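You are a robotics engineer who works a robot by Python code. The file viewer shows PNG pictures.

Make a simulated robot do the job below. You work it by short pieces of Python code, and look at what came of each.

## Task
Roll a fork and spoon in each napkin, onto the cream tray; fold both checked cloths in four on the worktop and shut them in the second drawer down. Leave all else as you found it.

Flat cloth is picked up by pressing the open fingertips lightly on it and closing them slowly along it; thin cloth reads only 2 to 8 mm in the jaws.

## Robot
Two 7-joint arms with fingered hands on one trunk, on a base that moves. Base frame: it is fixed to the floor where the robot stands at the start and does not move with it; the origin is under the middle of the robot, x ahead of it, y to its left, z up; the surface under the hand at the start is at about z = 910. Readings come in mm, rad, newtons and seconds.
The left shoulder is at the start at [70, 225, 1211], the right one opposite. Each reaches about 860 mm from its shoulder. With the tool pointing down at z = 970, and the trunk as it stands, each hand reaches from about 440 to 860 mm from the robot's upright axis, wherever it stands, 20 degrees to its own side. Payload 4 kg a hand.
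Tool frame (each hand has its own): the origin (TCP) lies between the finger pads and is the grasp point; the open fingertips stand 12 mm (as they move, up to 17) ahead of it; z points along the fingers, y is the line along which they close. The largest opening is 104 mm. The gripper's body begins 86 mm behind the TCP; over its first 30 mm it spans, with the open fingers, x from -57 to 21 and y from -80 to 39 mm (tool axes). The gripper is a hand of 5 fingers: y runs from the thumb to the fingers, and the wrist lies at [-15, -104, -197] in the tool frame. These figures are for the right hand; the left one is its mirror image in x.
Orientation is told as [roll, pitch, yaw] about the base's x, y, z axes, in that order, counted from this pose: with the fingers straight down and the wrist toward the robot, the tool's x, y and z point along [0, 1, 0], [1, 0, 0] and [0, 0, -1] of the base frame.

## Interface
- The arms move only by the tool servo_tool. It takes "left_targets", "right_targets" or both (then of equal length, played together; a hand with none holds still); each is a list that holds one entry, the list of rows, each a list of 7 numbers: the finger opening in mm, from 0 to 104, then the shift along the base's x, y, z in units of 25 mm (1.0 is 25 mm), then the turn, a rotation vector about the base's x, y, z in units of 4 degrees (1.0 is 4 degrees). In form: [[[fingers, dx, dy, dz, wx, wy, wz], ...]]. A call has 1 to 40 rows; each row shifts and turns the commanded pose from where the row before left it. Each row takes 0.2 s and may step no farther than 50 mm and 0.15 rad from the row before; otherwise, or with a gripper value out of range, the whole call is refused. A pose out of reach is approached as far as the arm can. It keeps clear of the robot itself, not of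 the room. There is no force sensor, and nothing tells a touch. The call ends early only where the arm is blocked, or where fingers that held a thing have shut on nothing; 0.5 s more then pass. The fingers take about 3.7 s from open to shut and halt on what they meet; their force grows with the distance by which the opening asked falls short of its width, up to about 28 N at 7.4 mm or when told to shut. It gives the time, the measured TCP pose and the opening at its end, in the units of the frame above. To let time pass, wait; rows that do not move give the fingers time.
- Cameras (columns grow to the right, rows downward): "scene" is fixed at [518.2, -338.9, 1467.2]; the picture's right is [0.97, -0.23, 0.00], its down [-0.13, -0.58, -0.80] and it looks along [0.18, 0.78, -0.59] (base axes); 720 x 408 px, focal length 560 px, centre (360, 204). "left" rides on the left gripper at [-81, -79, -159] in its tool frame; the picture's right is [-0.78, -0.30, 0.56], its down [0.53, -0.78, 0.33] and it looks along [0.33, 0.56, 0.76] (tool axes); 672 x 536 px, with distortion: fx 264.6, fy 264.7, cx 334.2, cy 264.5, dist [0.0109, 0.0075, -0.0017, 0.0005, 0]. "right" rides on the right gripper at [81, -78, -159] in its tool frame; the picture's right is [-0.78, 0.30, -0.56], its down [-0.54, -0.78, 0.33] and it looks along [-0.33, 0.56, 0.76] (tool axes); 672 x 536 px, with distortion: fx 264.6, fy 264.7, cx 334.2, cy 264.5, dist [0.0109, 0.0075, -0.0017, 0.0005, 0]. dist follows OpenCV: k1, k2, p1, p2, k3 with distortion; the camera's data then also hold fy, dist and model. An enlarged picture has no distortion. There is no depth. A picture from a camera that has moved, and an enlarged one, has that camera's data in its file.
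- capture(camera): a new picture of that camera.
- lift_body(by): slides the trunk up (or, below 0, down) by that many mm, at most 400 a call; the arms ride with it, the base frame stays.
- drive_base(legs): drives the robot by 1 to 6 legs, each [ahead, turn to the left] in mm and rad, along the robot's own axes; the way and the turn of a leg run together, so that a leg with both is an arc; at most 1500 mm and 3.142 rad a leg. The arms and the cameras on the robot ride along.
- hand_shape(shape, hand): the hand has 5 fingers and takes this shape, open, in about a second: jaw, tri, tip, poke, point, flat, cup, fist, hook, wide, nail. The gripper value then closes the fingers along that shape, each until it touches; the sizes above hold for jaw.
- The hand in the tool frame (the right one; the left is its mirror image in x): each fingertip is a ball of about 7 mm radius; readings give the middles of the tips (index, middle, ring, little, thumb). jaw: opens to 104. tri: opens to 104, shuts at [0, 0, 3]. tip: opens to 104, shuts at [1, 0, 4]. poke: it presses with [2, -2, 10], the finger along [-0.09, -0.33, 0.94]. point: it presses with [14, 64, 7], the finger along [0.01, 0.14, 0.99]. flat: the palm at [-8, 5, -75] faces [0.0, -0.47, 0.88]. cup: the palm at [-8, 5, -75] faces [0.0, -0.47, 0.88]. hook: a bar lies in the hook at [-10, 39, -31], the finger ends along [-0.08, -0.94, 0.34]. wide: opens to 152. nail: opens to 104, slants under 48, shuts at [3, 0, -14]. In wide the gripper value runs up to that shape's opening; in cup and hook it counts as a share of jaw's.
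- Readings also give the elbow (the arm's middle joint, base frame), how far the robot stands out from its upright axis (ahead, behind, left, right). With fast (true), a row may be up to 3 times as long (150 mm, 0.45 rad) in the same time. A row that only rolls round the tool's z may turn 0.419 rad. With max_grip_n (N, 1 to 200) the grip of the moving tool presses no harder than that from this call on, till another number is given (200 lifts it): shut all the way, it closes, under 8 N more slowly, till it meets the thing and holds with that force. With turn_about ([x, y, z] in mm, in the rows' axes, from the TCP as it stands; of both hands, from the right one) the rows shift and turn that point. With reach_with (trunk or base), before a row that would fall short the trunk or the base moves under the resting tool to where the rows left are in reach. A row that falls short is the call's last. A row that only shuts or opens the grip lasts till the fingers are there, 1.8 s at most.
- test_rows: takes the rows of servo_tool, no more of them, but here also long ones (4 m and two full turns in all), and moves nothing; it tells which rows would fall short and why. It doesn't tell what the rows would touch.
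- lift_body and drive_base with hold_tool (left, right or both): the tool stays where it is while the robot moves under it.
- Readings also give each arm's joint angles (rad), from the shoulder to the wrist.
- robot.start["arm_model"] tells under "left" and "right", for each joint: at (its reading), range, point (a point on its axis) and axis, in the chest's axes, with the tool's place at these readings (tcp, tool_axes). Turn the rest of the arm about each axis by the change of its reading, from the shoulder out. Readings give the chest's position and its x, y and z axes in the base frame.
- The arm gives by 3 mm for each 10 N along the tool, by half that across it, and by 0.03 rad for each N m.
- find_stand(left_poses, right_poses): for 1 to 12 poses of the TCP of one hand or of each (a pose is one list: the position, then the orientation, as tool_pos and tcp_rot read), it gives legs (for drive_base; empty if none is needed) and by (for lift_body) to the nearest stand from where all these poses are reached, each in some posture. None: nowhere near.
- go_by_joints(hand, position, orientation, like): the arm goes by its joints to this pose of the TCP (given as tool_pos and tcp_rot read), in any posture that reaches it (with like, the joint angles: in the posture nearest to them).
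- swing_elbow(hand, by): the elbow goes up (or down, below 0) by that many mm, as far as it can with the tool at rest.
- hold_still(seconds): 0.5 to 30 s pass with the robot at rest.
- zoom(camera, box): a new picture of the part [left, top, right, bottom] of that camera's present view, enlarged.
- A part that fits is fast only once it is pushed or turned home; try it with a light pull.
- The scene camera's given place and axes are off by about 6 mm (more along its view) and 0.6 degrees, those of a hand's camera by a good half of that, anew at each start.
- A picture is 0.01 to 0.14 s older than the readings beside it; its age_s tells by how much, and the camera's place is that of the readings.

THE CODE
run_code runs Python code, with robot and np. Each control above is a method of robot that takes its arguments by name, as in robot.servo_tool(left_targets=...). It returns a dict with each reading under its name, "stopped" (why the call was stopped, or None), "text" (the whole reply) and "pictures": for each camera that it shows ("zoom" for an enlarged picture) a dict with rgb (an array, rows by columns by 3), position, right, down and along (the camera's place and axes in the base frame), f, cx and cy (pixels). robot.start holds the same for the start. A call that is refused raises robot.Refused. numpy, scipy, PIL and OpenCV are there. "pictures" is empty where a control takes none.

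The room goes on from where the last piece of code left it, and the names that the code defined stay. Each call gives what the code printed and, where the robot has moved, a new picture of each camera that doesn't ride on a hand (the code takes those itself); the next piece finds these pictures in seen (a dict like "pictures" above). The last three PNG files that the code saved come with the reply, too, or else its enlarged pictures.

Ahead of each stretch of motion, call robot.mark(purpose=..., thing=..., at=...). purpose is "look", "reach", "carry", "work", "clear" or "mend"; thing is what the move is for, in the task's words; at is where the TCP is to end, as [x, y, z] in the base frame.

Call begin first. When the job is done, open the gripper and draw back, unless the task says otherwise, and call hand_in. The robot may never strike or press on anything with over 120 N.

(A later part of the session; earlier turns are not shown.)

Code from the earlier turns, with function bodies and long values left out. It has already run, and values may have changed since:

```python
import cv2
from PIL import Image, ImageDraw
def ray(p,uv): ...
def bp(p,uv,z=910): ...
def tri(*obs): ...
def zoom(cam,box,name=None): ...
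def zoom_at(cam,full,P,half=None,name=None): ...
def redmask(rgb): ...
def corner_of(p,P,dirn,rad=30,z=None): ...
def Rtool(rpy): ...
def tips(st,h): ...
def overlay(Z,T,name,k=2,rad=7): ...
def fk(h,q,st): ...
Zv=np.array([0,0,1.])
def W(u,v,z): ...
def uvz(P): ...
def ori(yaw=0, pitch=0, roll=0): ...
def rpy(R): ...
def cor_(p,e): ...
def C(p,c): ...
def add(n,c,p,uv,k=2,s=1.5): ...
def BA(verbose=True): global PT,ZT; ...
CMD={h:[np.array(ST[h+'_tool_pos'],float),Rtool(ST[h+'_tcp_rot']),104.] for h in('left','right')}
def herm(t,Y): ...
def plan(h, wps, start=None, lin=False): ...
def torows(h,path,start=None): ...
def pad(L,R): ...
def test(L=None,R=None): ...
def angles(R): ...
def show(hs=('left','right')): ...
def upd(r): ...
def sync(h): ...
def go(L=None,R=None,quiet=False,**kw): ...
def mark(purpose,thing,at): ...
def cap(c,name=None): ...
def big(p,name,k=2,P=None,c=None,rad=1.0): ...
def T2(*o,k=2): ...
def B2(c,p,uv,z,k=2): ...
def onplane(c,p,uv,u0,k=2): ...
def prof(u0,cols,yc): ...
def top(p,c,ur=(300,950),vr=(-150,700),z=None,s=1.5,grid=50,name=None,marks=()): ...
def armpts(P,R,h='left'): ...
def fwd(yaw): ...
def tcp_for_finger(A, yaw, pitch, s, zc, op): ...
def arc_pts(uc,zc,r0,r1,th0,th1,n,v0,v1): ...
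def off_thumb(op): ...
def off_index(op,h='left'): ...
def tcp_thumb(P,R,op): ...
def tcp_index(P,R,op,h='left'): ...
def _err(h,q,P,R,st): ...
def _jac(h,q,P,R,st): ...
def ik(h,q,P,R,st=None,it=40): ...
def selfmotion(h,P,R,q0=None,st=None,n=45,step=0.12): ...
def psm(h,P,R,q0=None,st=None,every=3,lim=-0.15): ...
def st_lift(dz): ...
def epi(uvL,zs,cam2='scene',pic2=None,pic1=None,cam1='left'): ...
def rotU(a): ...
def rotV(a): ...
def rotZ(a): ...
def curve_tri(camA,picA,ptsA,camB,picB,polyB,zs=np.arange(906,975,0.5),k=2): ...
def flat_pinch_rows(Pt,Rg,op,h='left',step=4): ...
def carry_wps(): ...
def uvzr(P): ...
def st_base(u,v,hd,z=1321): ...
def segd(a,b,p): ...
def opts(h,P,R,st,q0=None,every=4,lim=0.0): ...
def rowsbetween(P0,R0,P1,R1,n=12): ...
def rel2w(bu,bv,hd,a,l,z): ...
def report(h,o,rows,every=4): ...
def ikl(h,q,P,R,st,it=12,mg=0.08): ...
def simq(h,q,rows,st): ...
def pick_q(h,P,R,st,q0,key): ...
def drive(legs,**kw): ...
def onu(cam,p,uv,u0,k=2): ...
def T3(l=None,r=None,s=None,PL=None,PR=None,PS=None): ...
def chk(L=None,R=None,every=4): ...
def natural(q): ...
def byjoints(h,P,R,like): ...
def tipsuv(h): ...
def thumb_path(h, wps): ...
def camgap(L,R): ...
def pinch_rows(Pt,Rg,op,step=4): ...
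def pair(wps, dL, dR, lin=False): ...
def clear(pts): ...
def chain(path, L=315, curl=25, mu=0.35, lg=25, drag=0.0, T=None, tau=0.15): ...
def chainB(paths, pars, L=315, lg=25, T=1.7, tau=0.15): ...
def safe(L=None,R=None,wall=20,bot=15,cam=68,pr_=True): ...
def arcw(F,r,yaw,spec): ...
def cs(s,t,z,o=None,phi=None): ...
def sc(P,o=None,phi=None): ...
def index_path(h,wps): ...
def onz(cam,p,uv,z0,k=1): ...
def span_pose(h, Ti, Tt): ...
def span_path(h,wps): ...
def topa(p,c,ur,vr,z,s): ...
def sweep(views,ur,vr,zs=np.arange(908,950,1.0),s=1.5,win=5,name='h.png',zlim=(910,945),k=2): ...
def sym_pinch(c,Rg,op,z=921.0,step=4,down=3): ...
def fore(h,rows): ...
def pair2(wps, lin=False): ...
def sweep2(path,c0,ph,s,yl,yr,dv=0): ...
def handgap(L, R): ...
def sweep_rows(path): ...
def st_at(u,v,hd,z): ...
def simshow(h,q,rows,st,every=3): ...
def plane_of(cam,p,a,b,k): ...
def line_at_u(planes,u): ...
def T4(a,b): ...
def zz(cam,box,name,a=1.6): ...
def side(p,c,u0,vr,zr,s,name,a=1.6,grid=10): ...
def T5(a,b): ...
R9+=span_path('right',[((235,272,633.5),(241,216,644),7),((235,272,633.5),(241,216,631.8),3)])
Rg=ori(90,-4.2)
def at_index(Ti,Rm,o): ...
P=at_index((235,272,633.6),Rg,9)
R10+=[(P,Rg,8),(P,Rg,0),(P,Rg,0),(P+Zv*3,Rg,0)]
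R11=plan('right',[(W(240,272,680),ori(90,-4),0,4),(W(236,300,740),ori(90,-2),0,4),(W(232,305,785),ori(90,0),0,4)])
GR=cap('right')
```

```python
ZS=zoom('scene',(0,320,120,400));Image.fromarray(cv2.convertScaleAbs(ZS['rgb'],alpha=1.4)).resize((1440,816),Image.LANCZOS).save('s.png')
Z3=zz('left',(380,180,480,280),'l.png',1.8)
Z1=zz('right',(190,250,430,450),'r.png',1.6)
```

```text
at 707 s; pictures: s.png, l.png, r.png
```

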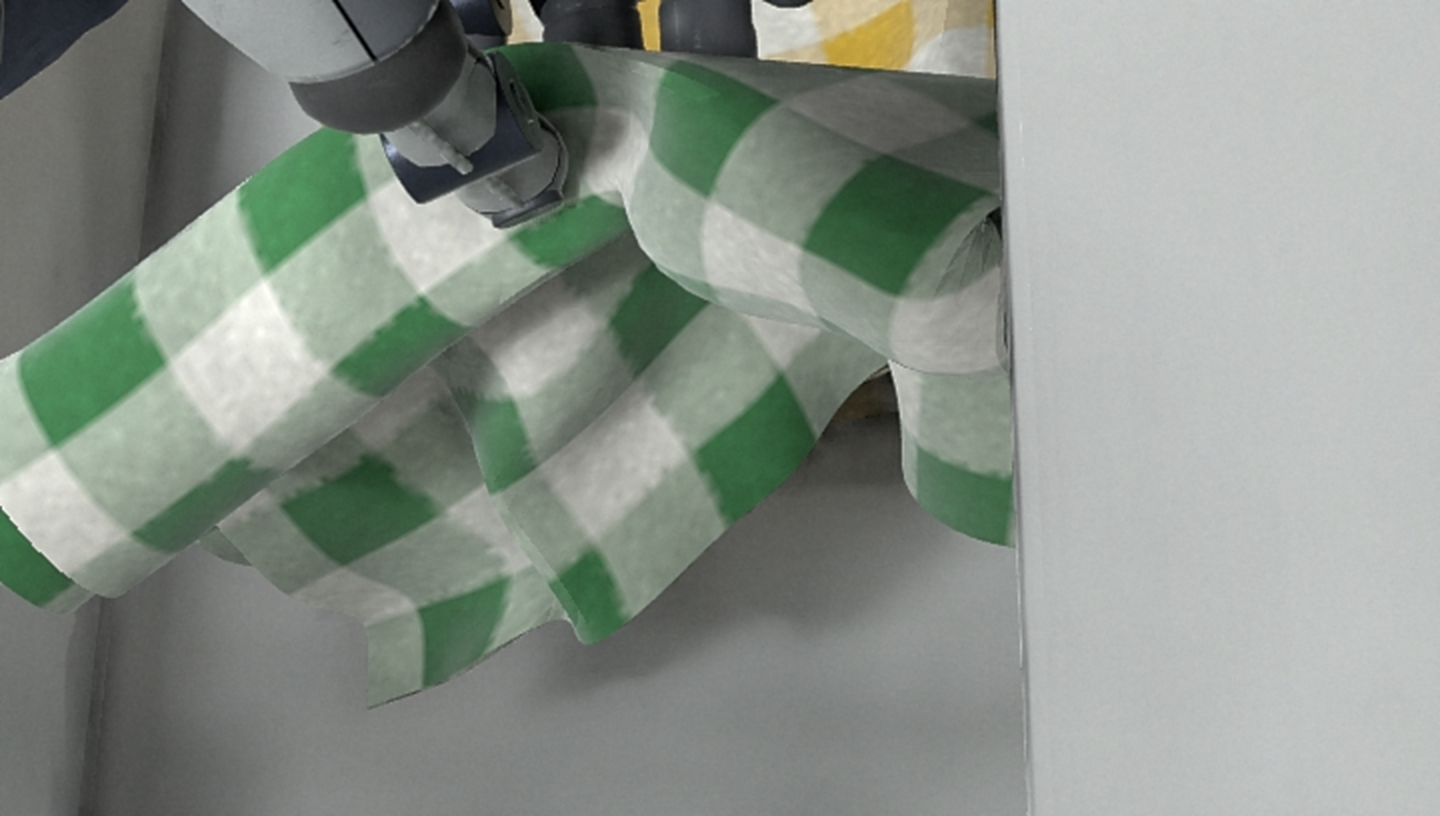

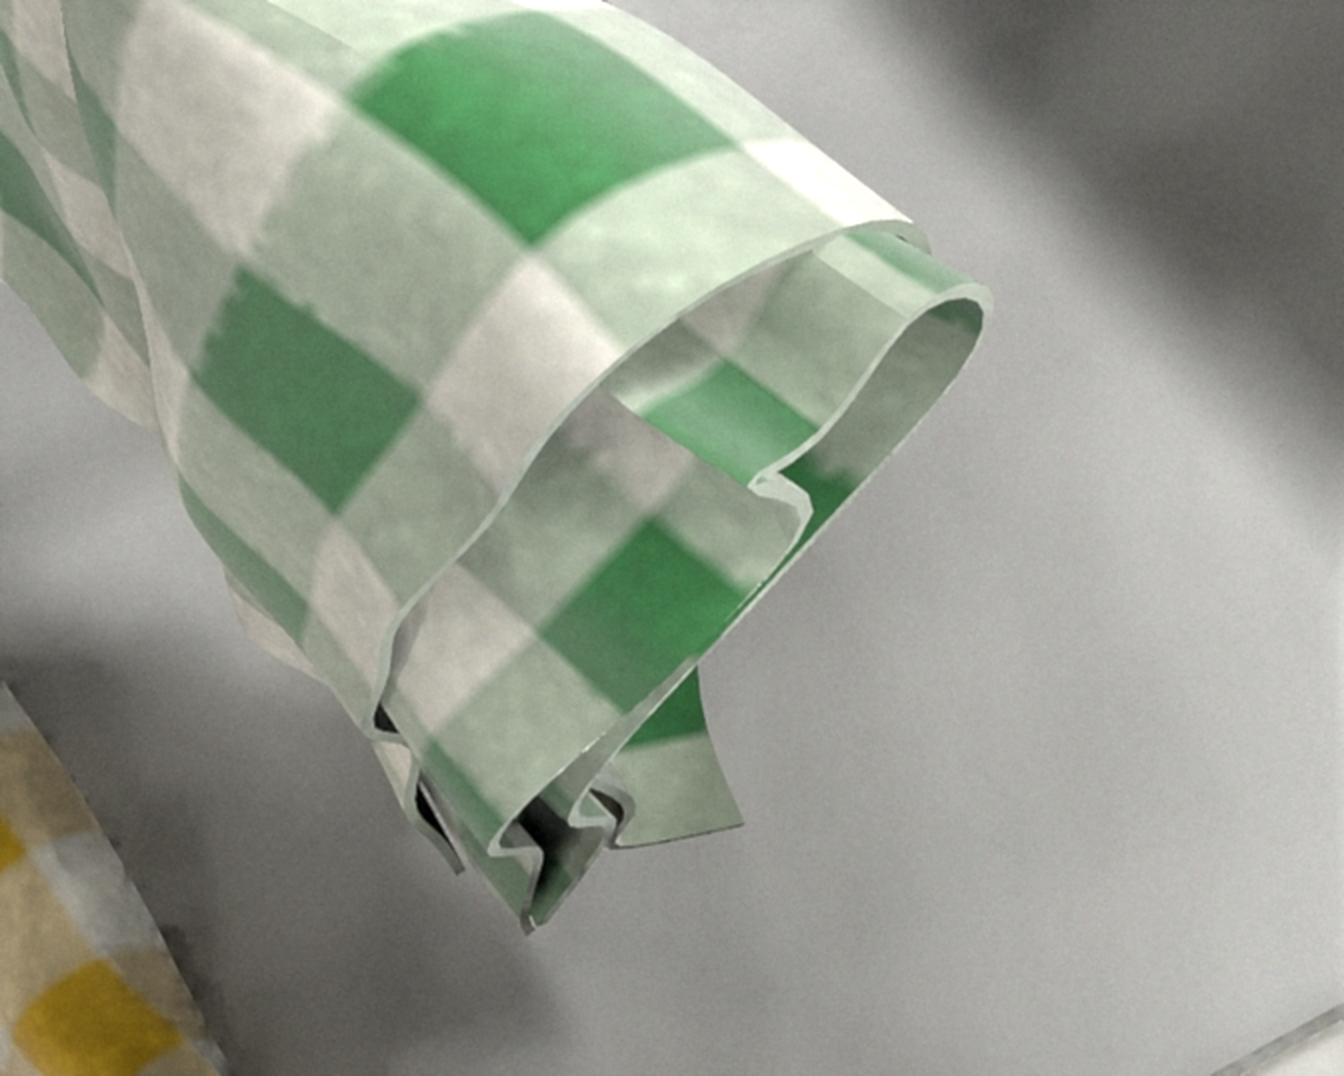

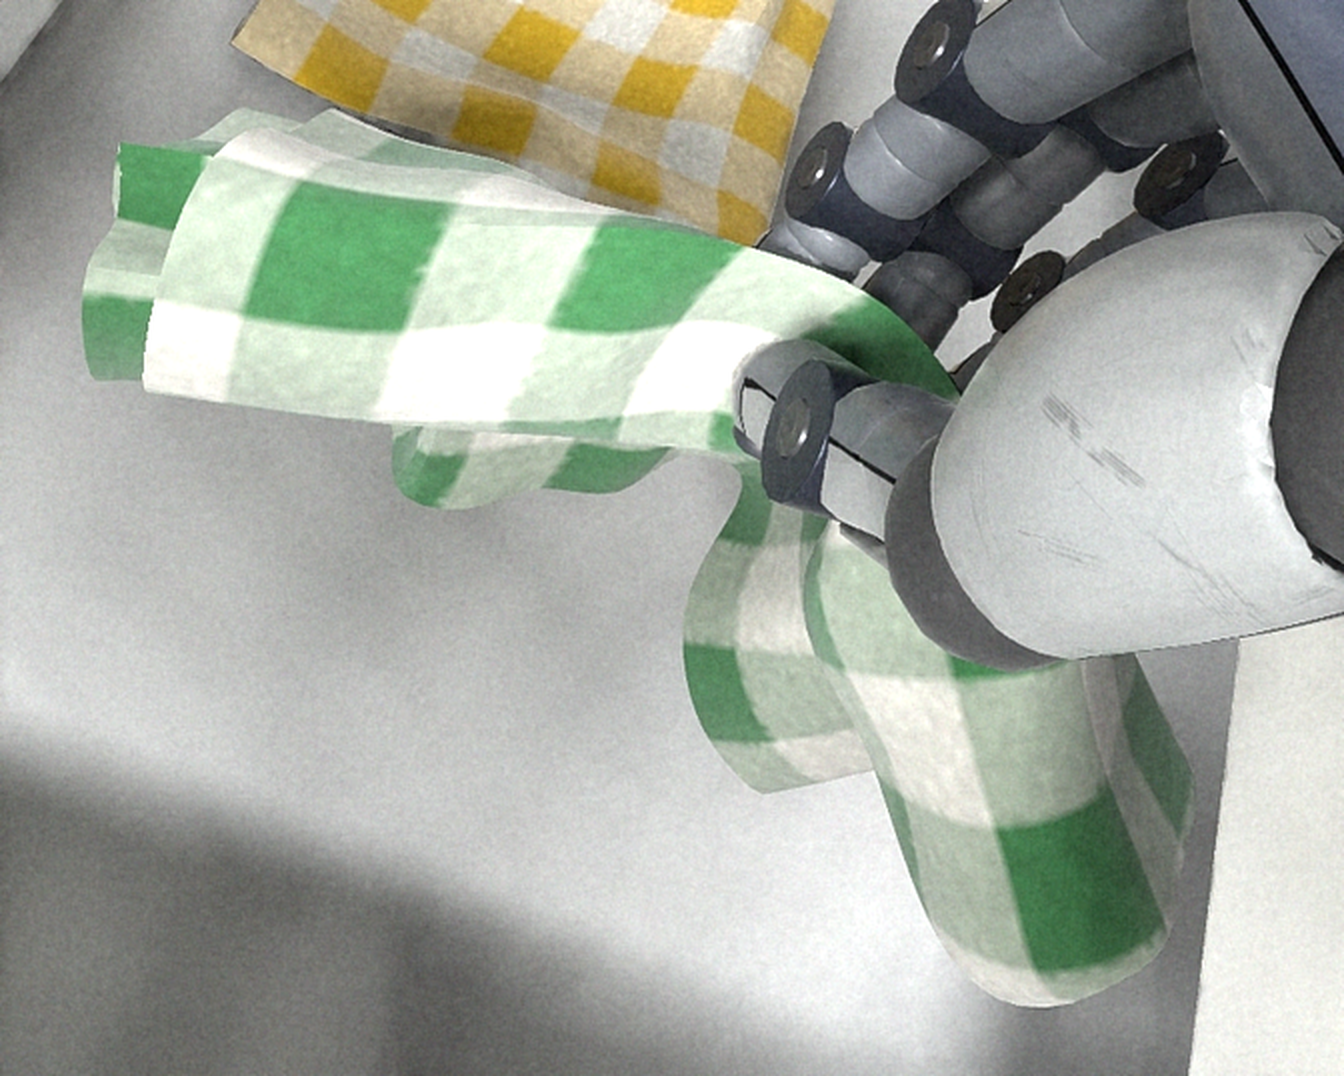

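```python
def T6(l=None,r=None,s=None):
    o=[]
    if l:o.append((C(Z3,'left'),np.array(l)/2))
    if r:o.append((C(Z1,'right'),np.array(r)/2))
    if s:o.append((C(ZS,'scene'),np.array(s)/2))
    X,e=tri(*o);return np.round(uvz(X),1),np.round(e,1)
print('L4 corner',T6(l=(743,825),s=(370,708)))
print('pleat',T6(r=(430,505),s=(590,642)))
print('hem green sq',T6(r=(610,470),s=(760,455)))
print('+u lower',T6(r=(715,700),s=(960,510)))
print('+u fold sq',T6(r=(1085,900),s=(890,230)))
print('inner fold',T6(l=(985,290),r=(85,330)))
print('outer fold',T6(l=(915,225),r=(147,340)))
print('sq',T6(l=(530,120),r=(340,255),s=(90,360)))
print(tipsuv('right'))
```

```text
L4 corner (array([176.2, 305.8, 666.3]), array([0.6, 0.6]))
pleat (array([217.5, 287.7, 690. ]), array([2.6, 2.6]))
hem green sq (array([243.6, 306. , 700. ]), array([0.8, 0.8]))
+u lower (array([275.2, 277.5, 706.5]), array([0.8, 0.8]))
+u fold sq (array([286.9, 258.2, 791. ]), array([0.6, 0.6]))
inner fold (array([153.5, 272.8, 758.5]), array([0.5, 0.5]))
outer fold (array([159.6, 274.1, 761.1]), array([0.7, 0.7]))
sq (array([172.9, 289.6, 775.7]), array([1.4, 0.7, 1.1]))
[[225.2 314.6 779.3]
 [242.2 316.3 780.5]
 [258.3 312.  782.2]
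 [272.7 313.4 796.1]
 [230.3 299.3 782.5]]
at 707 s; pictures: none, as the robot has not moved
```

```python
R12=plan('right',[(W(236,338,770),ori(90,-14),0,3),(W(240,344,746),ori(90,-24),0,3),(W(240,324,724),ori(90,-25),0,3),(W(240,296,707),ori(90,-24),0,3)])
safe(None,R12);print(handgap([CMD['left']],R12));chk(None,R12,2)
t=robot.test_rows(right_targets=[torows('right',R12)]);print(t['text'][:100])
```

```text
[('right', array([215., 407., 999.]), np.float64(0.0), np.float64(0.53), array([ 57., -81., 975.]))] cam 143
40
right
  tcp [235. 328. 777.] elb [ 124.  -69. 1060.] wr [250. 195. 956.] q [ 1.1  0.2 -1.6  1.2  1.7 -0.6 -0.7] m 0.58 j2 e 0.000 gaps [219. 411. 999.]
  tcp [237. 341. 763.] elb [  98.  -69. 1019.] wr [252. 180. 918.] q [ 0.9  0.2 -1.5  1.1  1.9 -0.5 -1.1] m 0.57 j2 e 0.000 gaps [226. 426. 999.]
  tcp [240. 344. 746.] elb [ 75. -61. 992.] wr [255. 168. 884.] q [ 0.8  0.1 -1.3  1.   2.  -0.6 -1.4] m 0.54 j2 e 0.000 gaps [229. 438. 999.]
  tcp [240. 333. 731.] elb [ 66. -62. 983.] wr [255. 155. 866.] q [ 0.8  0.1 -1.3  0.9  2.  -0.6 -1.5] m 0.54 j2 e 0.000 gaps [228. 451. 999.]
  tcp [240. 313. 717.] elb [ 60. -72. 977.] wr [255. 136. 852.] q [ 0.7  0.2 -1.2  0.9  2.  -0.6 -1.5] m 0.56 j2 e 0.000 gaps [221. 470. 999.]
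  tcp [240. 296. 707.] elb [ 57. -81. 975.] wr [255. 120. 845.] q [ 0.7  0.2 -1.2  0.9  2.  -0.7 -1.6] m 0.59 j2 e 0.000 gaps [215. 486. 999.]
every row is in reach
right fingertips at the last pose, as now bent (base frame): [[194.0, 334.0, 7
at 707 s; pictures: scene
```

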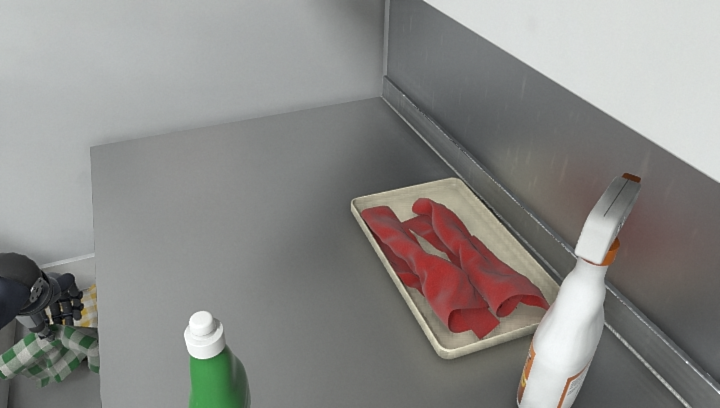

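```python
R12=plan('right',[(W(235,338,770),ori(90,-14),0,3),(W(238,344,746),ori(90,-24),0,3),(W(238,324,724),ori(90,-25),0,3),(W(238,296,707),ori(90,-24),0,3)])
mark('mend','green checked cloth',R12[-1][0])
go(None,R12)
GL=cap('left');GR=cap('right');GS=cap('scene')
Z3=zz('left',(360,140,540,310),'l.png',1.6)
Z1=zz('right',(150,170,470,470),'r.png',1.6)
ZS=zoom('scene',(0,320,130,408));Image.fromarray(cv2.convertScaleAbs(ZS['rgb'],alpha=1.4)).resize((1440,816),Image.LANCZOS).save('s.png')
```

```text
right uvz [238.3 296.5 705.4] ypr [ 89.8 -24.2   0.1] gap 6.4 | err [ 0.3  0.5 -1.6] [ 0.2  0.1 -0.2] | elbow uvz [ 55.3 -80.6 972. ] q [0.71, 0.19, -1.23, 0.93, 2.04, -0.66, -1.56]
clock 710.1 base [-273.4, 128.1, 0.22] chest z 1216.1
at 711 s; pictures: scene, l.png, r.png, s.png
```

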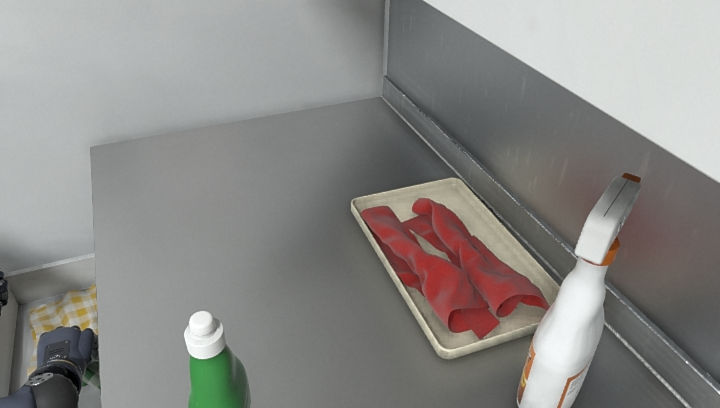

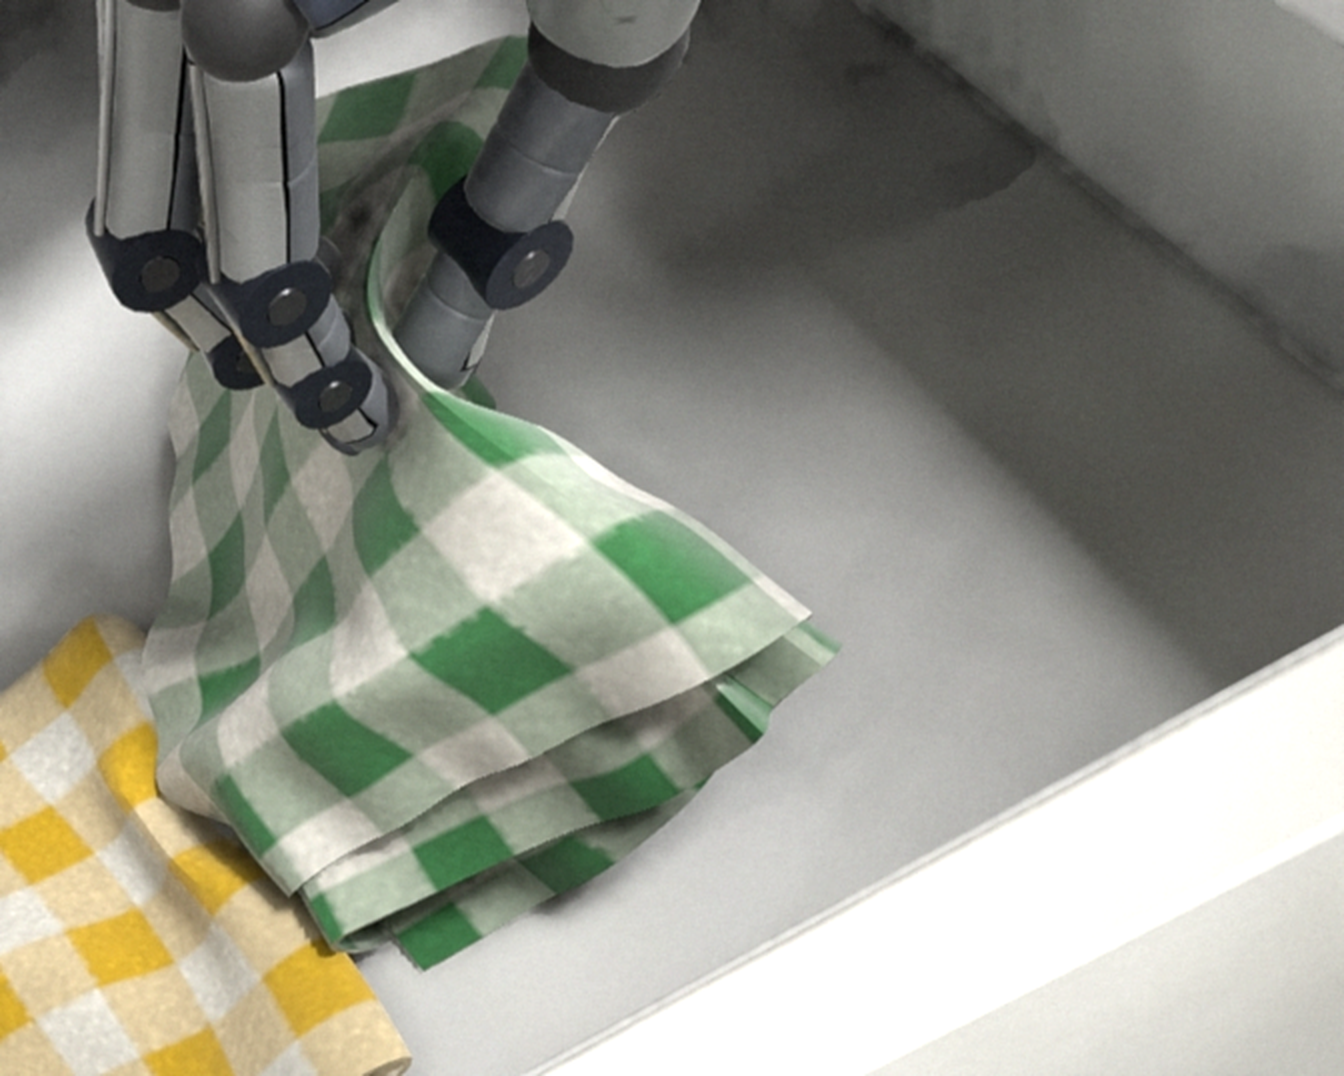

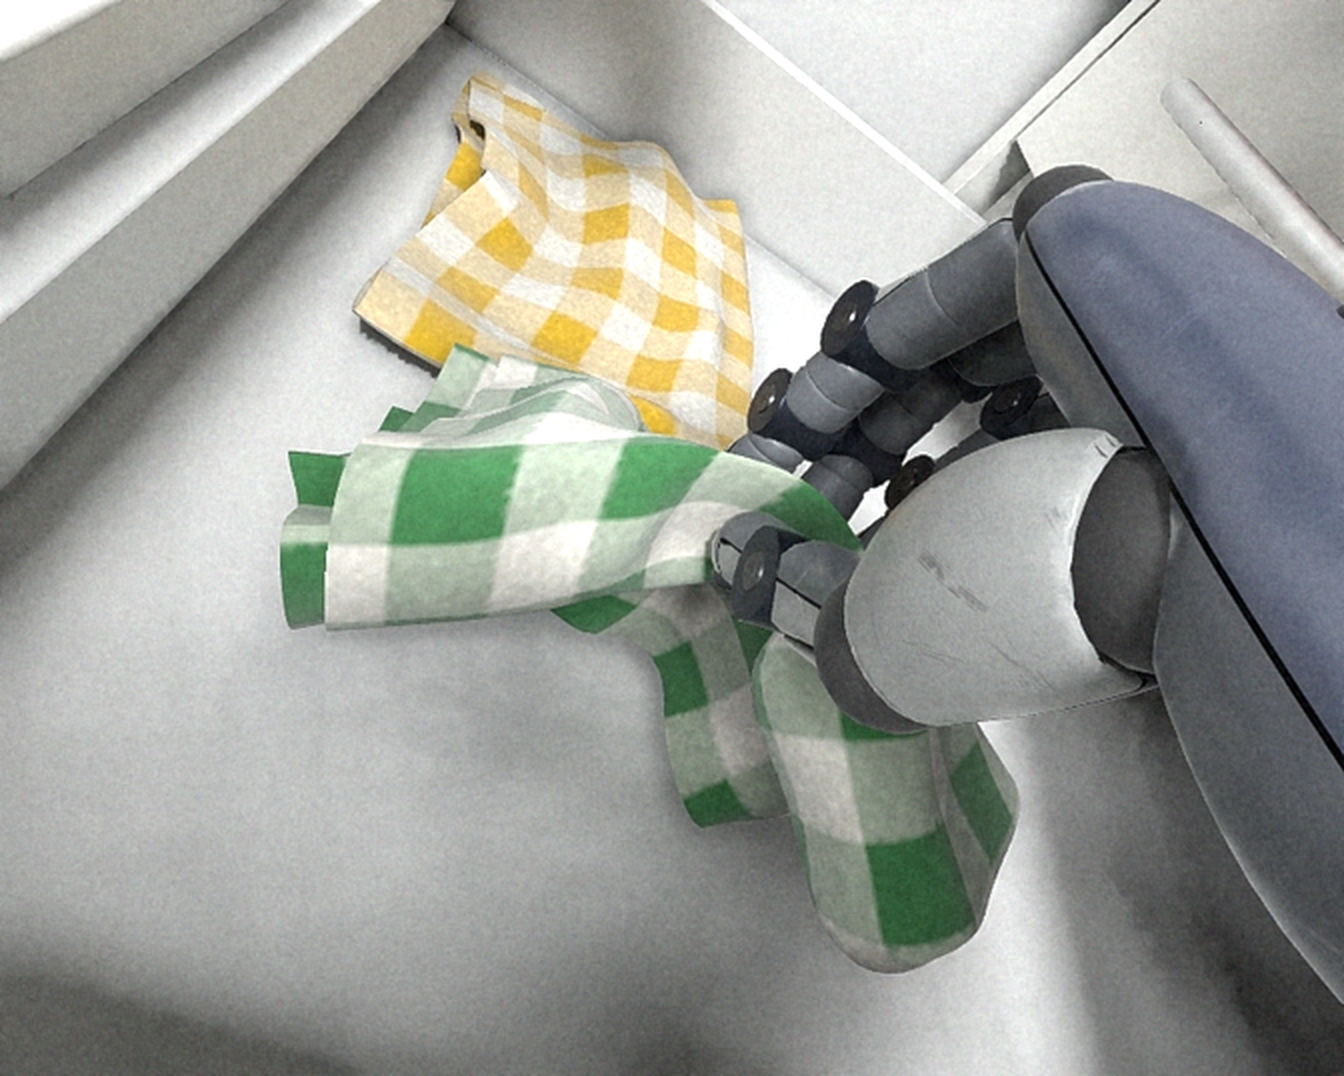

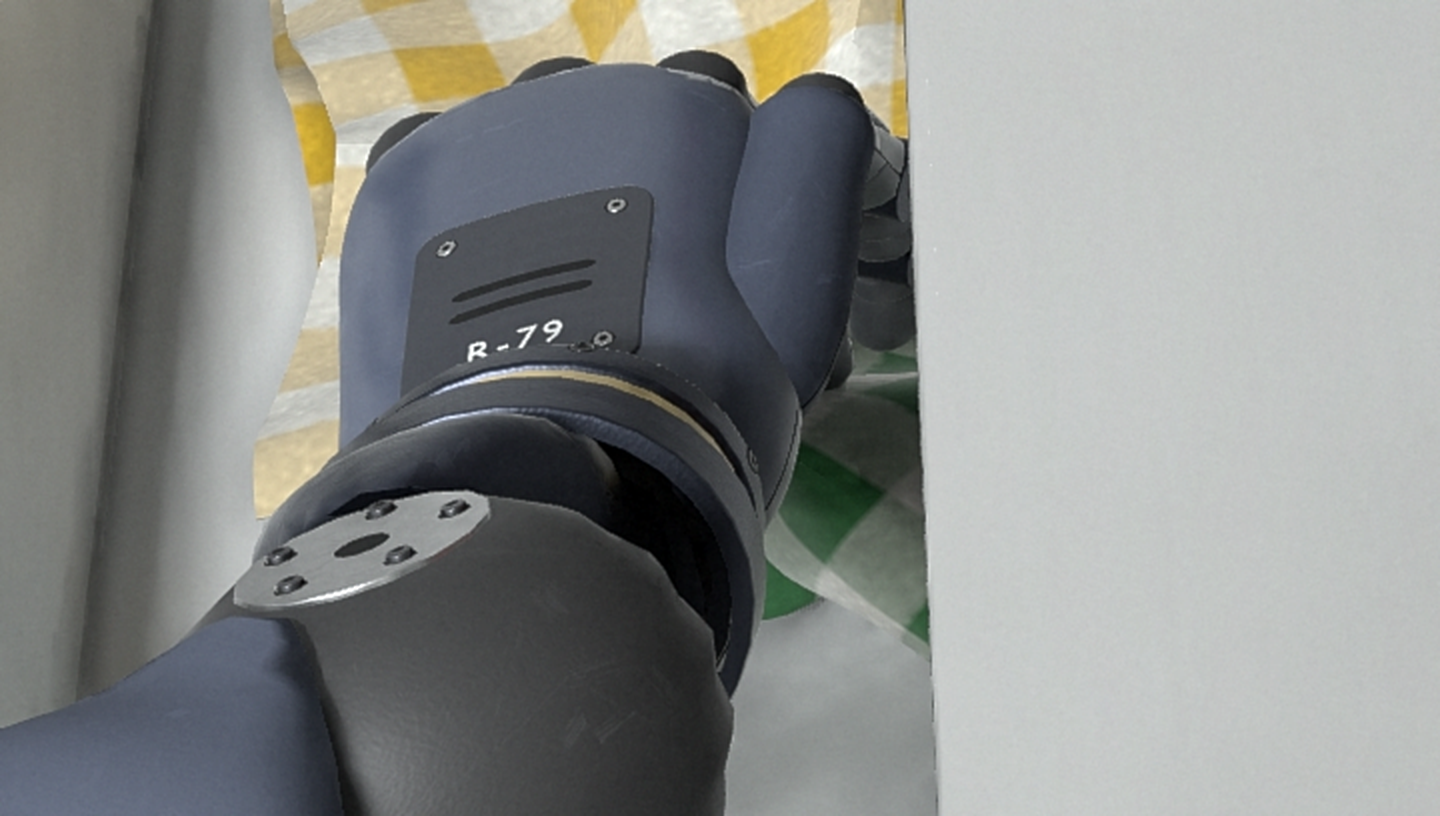

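```python
for z in (624,634,644):
    print(z,[np.round(onz('right',Z1,q,z,2)).tolist() for q in [(700,826),(665,715),(650,655),(595,632),(555,608),(790,815)]])
print(T6(l=(425,968),r=(392,407)),T6(l=(340,945),r=(455,345)),T6(l=(290,893),r=(500,357)),T6(l=(840,650),r=(283,540)))
Z1=zz('right',(260,290,420,440),'r.png',1.9)
```

```text
624 [[285.0, 286.0, 624.0], [271.0, 310.0, 624.0], [263.0, 325.0, 624.0], [246.0, 323.0, 624.0], [233.0, 324.0, 624.0], [313.0, 299.0, 624.0]]
634 [[278.0, 279.0, 634.0], [265.0, 302.0, 634.0], [258.0, 316.0, 634.0], [241.0, 315.0, 634.0], [229.0, 316.0, 634.0], [305.0, 292.0, 634.0]]
644 [[271.0, 273.0, 644.0], [258.0, 295.0, 644.0], [252.0, 308.0, 644.0], [236.0, 306.0, 644.0], [225.0, 307.0, 644.0], [297.0, 285.0, 644.0]]
(array([173. , 356.8, 625.3]), array([0.3, 0.3])) (array([176.5, 365.6, 646.8]), array([0.3, 0.3])) (array([189.1, 368.9, 649.3]), array([0.8, 0.8])) (array([163.1, 268.4, 675.2]), array([0.1, 0.1]))
at 711 s; pictures: r.png
```

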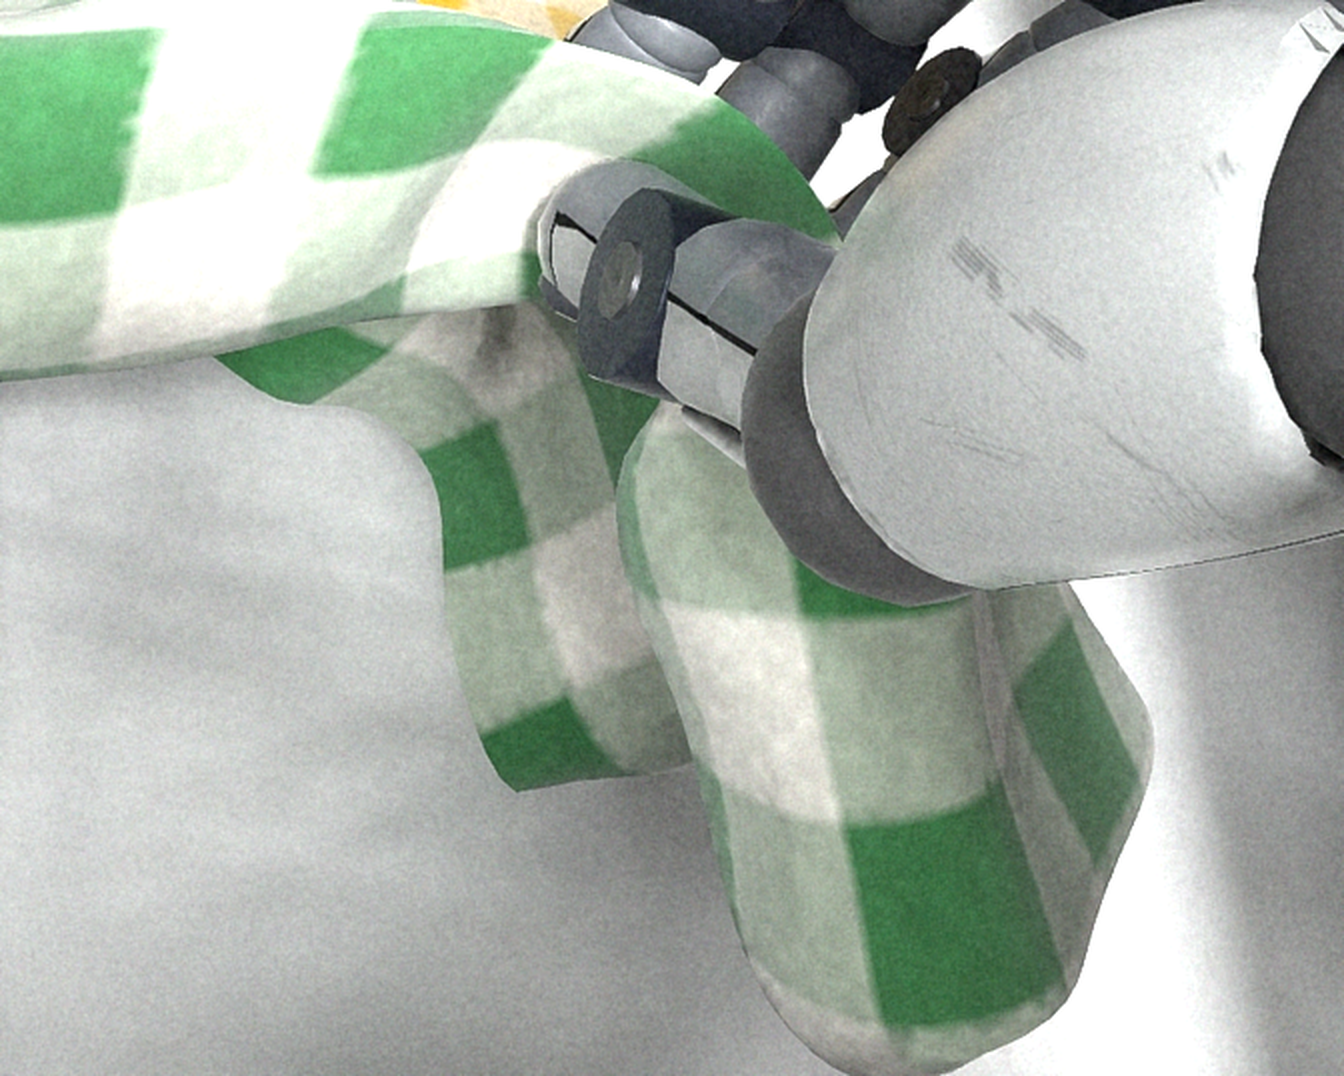

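```python
R13=plan('right',[(W(240,335,765),ori(88,-22),0,3),(W(246,428,768),ori(83,-24),0,4),(W(254,412,724),ori(82,-26),0,3),(W(254,385,700),ori(82,-26),0,3),(W(244,322,690),ori(86,-24),0,5),(W(234,272,672),ori(90,-14),0,5)])
print(handgap([CMD['left']],R13));chk(None,R13,2);safe(None,R13)
def gaps(rows):
    # rough gaps of the right hand to first drawer's handle, worktop edge, drawer side wall
    pts=np.array([[-43,45,-25,13],[-43,38,-65,15],[-38,10,-90,20],[-36,-30,-115,22],[-15,-65,-155,42],[-15,-104,-197,50],[0,-40,-46,11],[81,-78,-159,30]],float);out=[]
    for P,Rm,o in rows:
        X=uvz(P+pts[:,:3]@Rm.T);r=pts[:,3]
        h=(np.sqrt((X[:,0]-328)**2+(X[:,2]-805)**2+np.maximum(0,np.maximum(277-X[:,1],X[:,1]-477))**2)-r-6).min()
        w=(np.hypot(np.maximum(330-X[:,0],0),np.maximum(0,np.maximum(870-X[:,2],X[:,2]-910)))-r).min()
        s=(np.hypot(np.maximum(0,np.maximum(X[:,1]-176,162-X[:,1])),np.maximum(0,X[:,2]-700))-r).min()
        f=(np.hypot(np.maximum(0,X[:,0]-108),np.maximum(0,X[:,2]-733))-r).min()
        out.append((h,w,s,f))
    return np.round(np.min(out,0))
print(gaps(R13),gaps(R12))
t=robot.test_rows(right_targets=[torows('right',R13)]);print(t['text'][:100])
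```

```text
34
right
  tcp [239. 318. 749.] elb [ 77. -90. 996.] wr [251. 145. 892.] q [ 0.8  0.2 -1.4  1.1  1.9 -0.6 -1.3] m 0.63 j2 e 0.000 gaps [217. 461. 999.]
  tcp [241. 359. 766.] elb [  89.  -62. 1008.] wr [247. 187. 909.] q [ 0.9  0.1 -1.4  1.1  1.9 -0.5 -1.1] m 0.54 j2 e 0.000 gaps [235. 419. 999.]
  tcp [245. 417. 768.] elb [  85.   -6. 1009.] wr [242. 242. 907.] q [ 0.9 -0.  -1.4  0.9  1.9 -0.4 -1.1] m 0.38 j2 e 0.000 gaps [269. 364. 999.]
  tcp [248. 425. 759.] elb [  75.    7. 1000.] wr [240. 247. 894.] q [ 0.8 -0.1 -1.4  0.8  1.9 -0.4 -1.2] m 0.33 j2 e 0.000 gaps [279. 359. 999.]
  tcp [254. 412. 724.] elb [ 55.  21. 985.] wr [244. 231. 855.] q [ 0.8 -0.1 -1.2  0.7  2.  -0.5 -1.5] m 0.28 j2 e 0.000 gaps [286. 375. 999.]
  tcp [255. 395. 705.] elb [ 49.  19. 978.] wr [245. 214. 837.] q [ 0.7 -0.1 -1.1  0.6  2.  -0.5 -1.6] m 0.28 j2 e 0.000 gaps [282. 392. 999.]
  tcp [252. 374. 697.] elb [ 46.  -1. 971.] wr [243. 193. 829.] q [ 0.7 -0.1 -1.1  0.7  2.  -0.6 -1.6] m 0.34 j2 e 0.000 gaps [271. 413. 999.]
  tcp [248. 347. 694.] elb [ 47. -27. 967.] wr [245. 168. 828.] q [ 0.7  0.  -1.2  0.8  2.  -0.6 -1.6] m 0.42 j2 e 0.000 gaps [256. 438. 999.]
  tcp [244. 322. 690.] elb [ 48. -49. 966.] wr [247. 146. 828.] q [ 0.7  0.1 -1.2  0.8  2.  -0.6 -1.6] m 0.49 j2 e 0.000 gaps [241. 460. 999.]
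  tcp [239. 296. 682.] elb [ 54. -68. 971.] wr [248. 130. 831.] q [ 0.7  0.1 -1.3  0.9  2.  -0.6 -1.5] m 0.55 j2 e 0.000 gaps [229. 476. 999.]
  tcp [235. 275. 673.] elb [ 62. -80. 979.] wr [249. 124. 837.] q [ 0.7  0.2 -1.3  0.9  1.9 -0.6 -1.4] m 0.59 j2 e 0.000 gaps [221. 482. 999.]
  tcp [234. 272. 672.] elb [ 64. -82. 981.] wr [249. 123. 838.] q [ 0.8  0.2 -1.4  0.9  1.9 -0.6 -1.4] m 0.60 j2 e 0.000 gaps [220. 483. 999.]
[('right', array([215., 354., 999.]), np.float64(0.0), np.float64(0.28), array([ 64., -82., 981.]))] cam 132
[10. 28. 36. 54.] [26. 27. 62. 70.]
every row is in reach
right fingertips at the last pose, as now bent (base frame): [[191.0, 310.0, 6
at 711 s; pictures: scene
```

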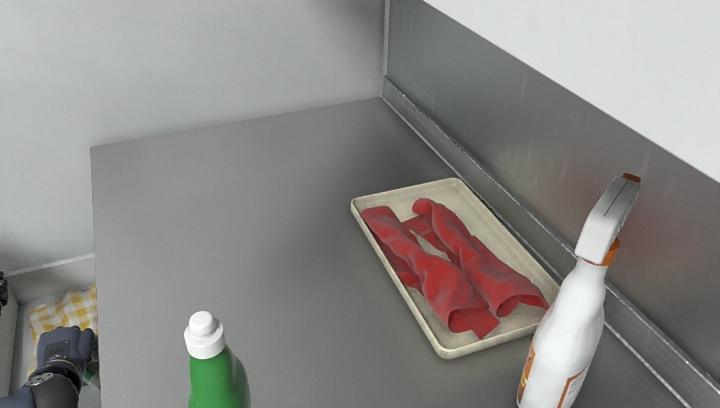

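```python
R13=plan('right',[(W(239,330,774),ori(88,-22),0,3),(W(243,428,777),ori(83,-24),0,4),(W(251,412,724),ori(82,-26),0,4),(W(253,385,700),ori(82,-26),0,3),(W(244,322,690),ori(86,-24),0,5),(W(234,272,672),ori(90,-14),0,5)])
print(handgap([CMD['left']],R13),gaps(R13));safe(None,R13)
assert gaps(R13).min()>=9
mark('mend','green checked cloth',R13[-1][0])
go(None,R13)
GL=cap('left');GR=cap('right');GS=cap('scene')
Z3=zz('left',(340,120,570,330),'l.png',1.6)
Z1=zz('right',(150,150,480,480),'r.png',1.6)
```

```text
34 [13. 28. 36. 54.]
[('right', array([214., 354., 999.]), np.float64(0.0), np.float64(0.28), array([ 63., -82., 980.]))] cam 125
right uvz [234.5 272.5 670.4] ypr [ 90.2 -14.1  -0.1] gap 6.4 | err [ 0.5  0.5 -1.6] [ 0.1 -0.1  0.2] | elbow uvz [ 76.4 -82.2 993. ] q [0.82, 0.2, -1.5, 0.92, 2.06, -0.56, -1.44]
clock 715.9 base [-273.4, 128.1, 0.22] chest z 1215.4
at 716 s; pictures: scene, l.png, r.png
```

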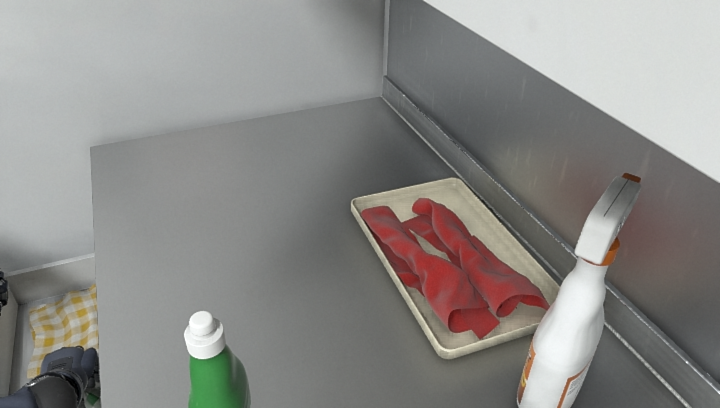

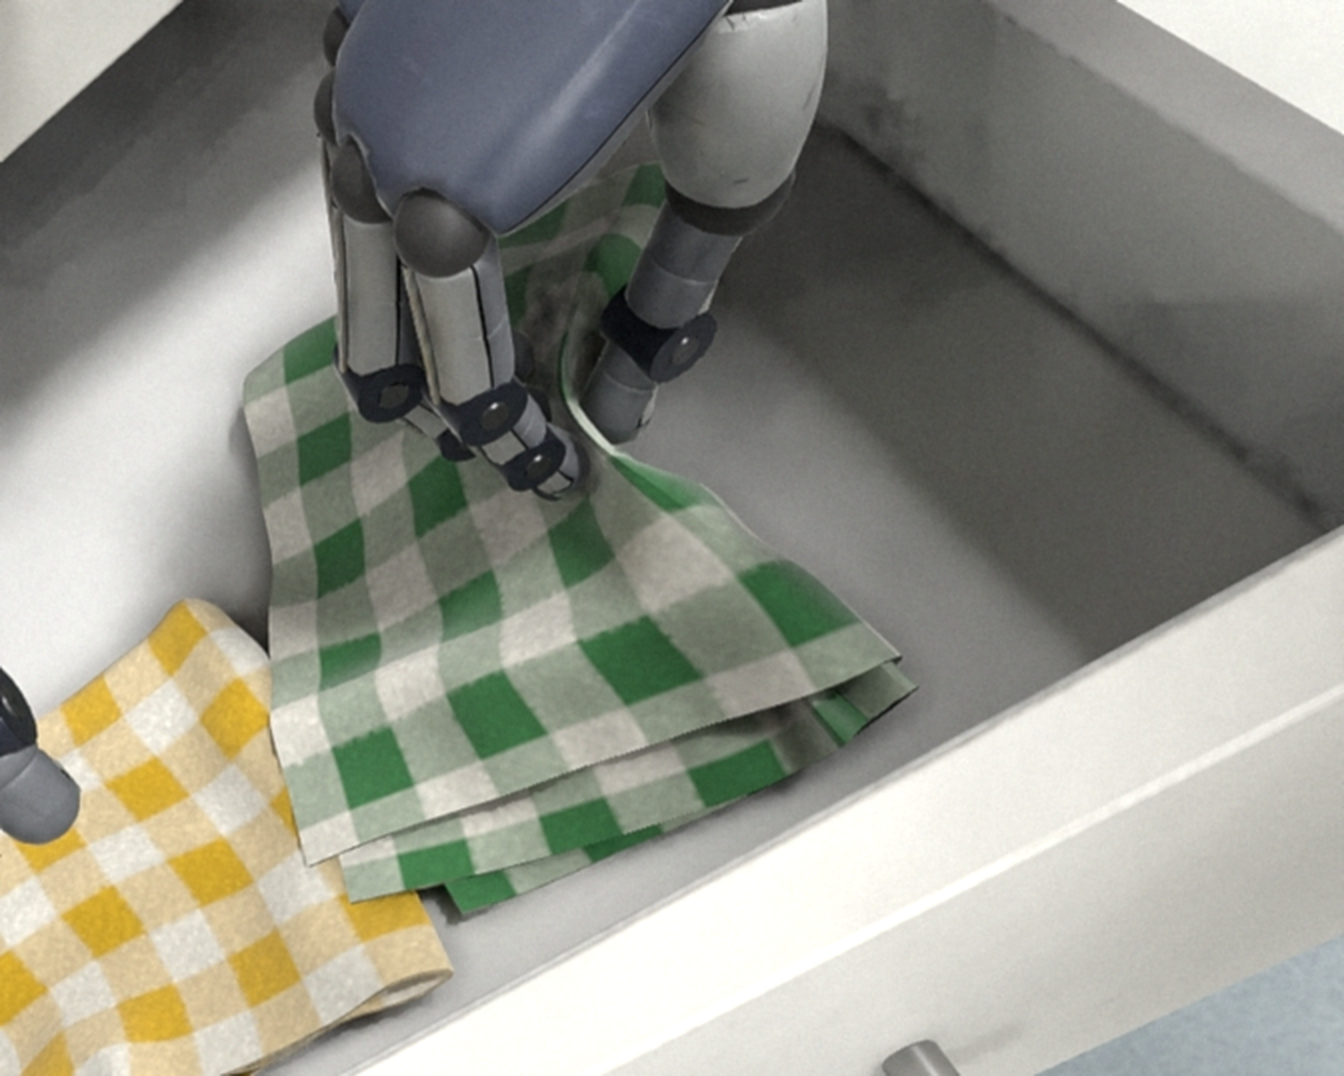

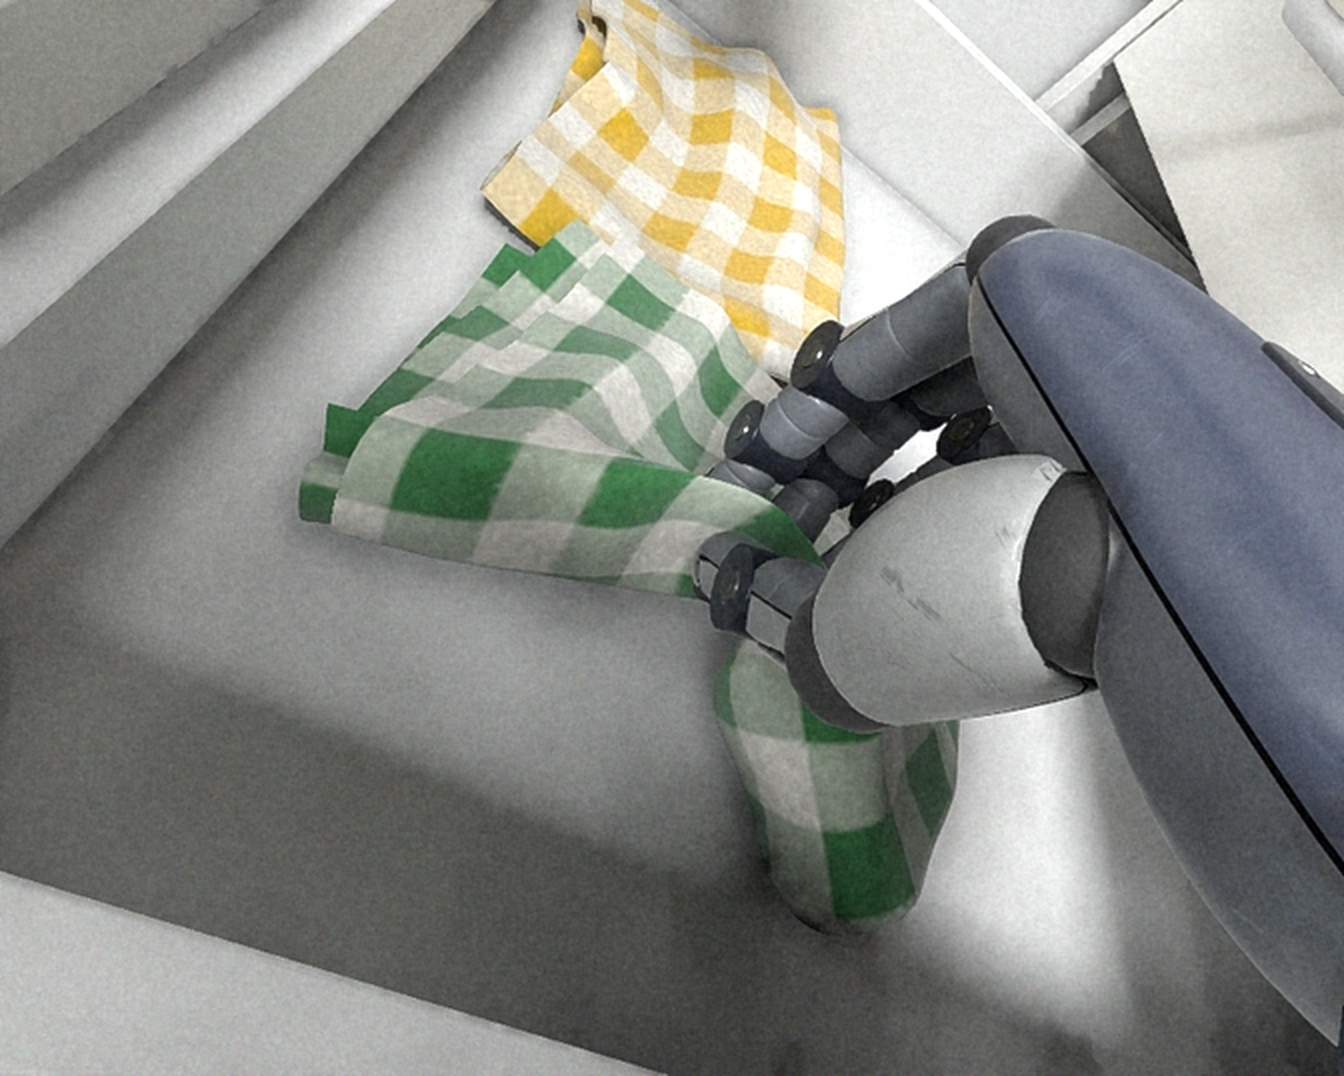

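```python
R14=plan('right',[(W(234,248,654),ori(90,-2),0,3),(W(235,240,641),ori(90,6),0,3)])
Rg=ori(90,6);Ti=uvz(R14[-1][0]+Rg@off_index(7,'right'));print(Ti)
R14+=[(at_index(Ti+[0,0,-0.5],Rg,o),Rg,o) for o in (12,17,22,22)]
print(gaps(R14),[np.round(uvz(P+Rm@np.array([0,-(46+o*0.19),-46]))) for P,Rm,o in R14[-3:]]);safe(None,R14)
mark('mend','green checked cloth',R14[-1][0])
go(None,R14);print(tipsuv('right'))
GL=cap('left');GR=cap('right');GS=cap('scene')
Z3=zz('left',(360,110,590,320),'l.png',1.6)
Z1=zz('right',(150,130,480,480),'r.png',1.6)
```

```text
[229.  250.  635.8]
[49. 33. 11. 57.] [array([235., 191., 692.]), array([235., 187., 692.]), array([235., 187., 692.])]
[('right', array([214., 449., 999.]), np.float64(0.0), np.float64(0.51), array([ 108.,  -57., 1033.]))] cam 220
right uvz [235.3 232.1 641. ] ypr [89.9  6.1  0. ] gap 22.8 | err [ 0.3 -0.4 -0.3] [-0.1 -0.  -0.1] | elbow uvz [ 107.8  -56.  1033. ] q [1.0, 0.13, -1.87, 0.9, 1.83, -0.54, -0.93]
clock 718.5 base [-273.4, 128.1, 0.22] chest z 1215.9
[[228.9 252.  635.2]
 [246.6 251.4 634.5]
 [262.8 251.1 639.6]
 [277.4 254.5 651.1]
 [235.2 212.4 639.6]]
at 719 s; pictures: scene, l.png, r.png
```

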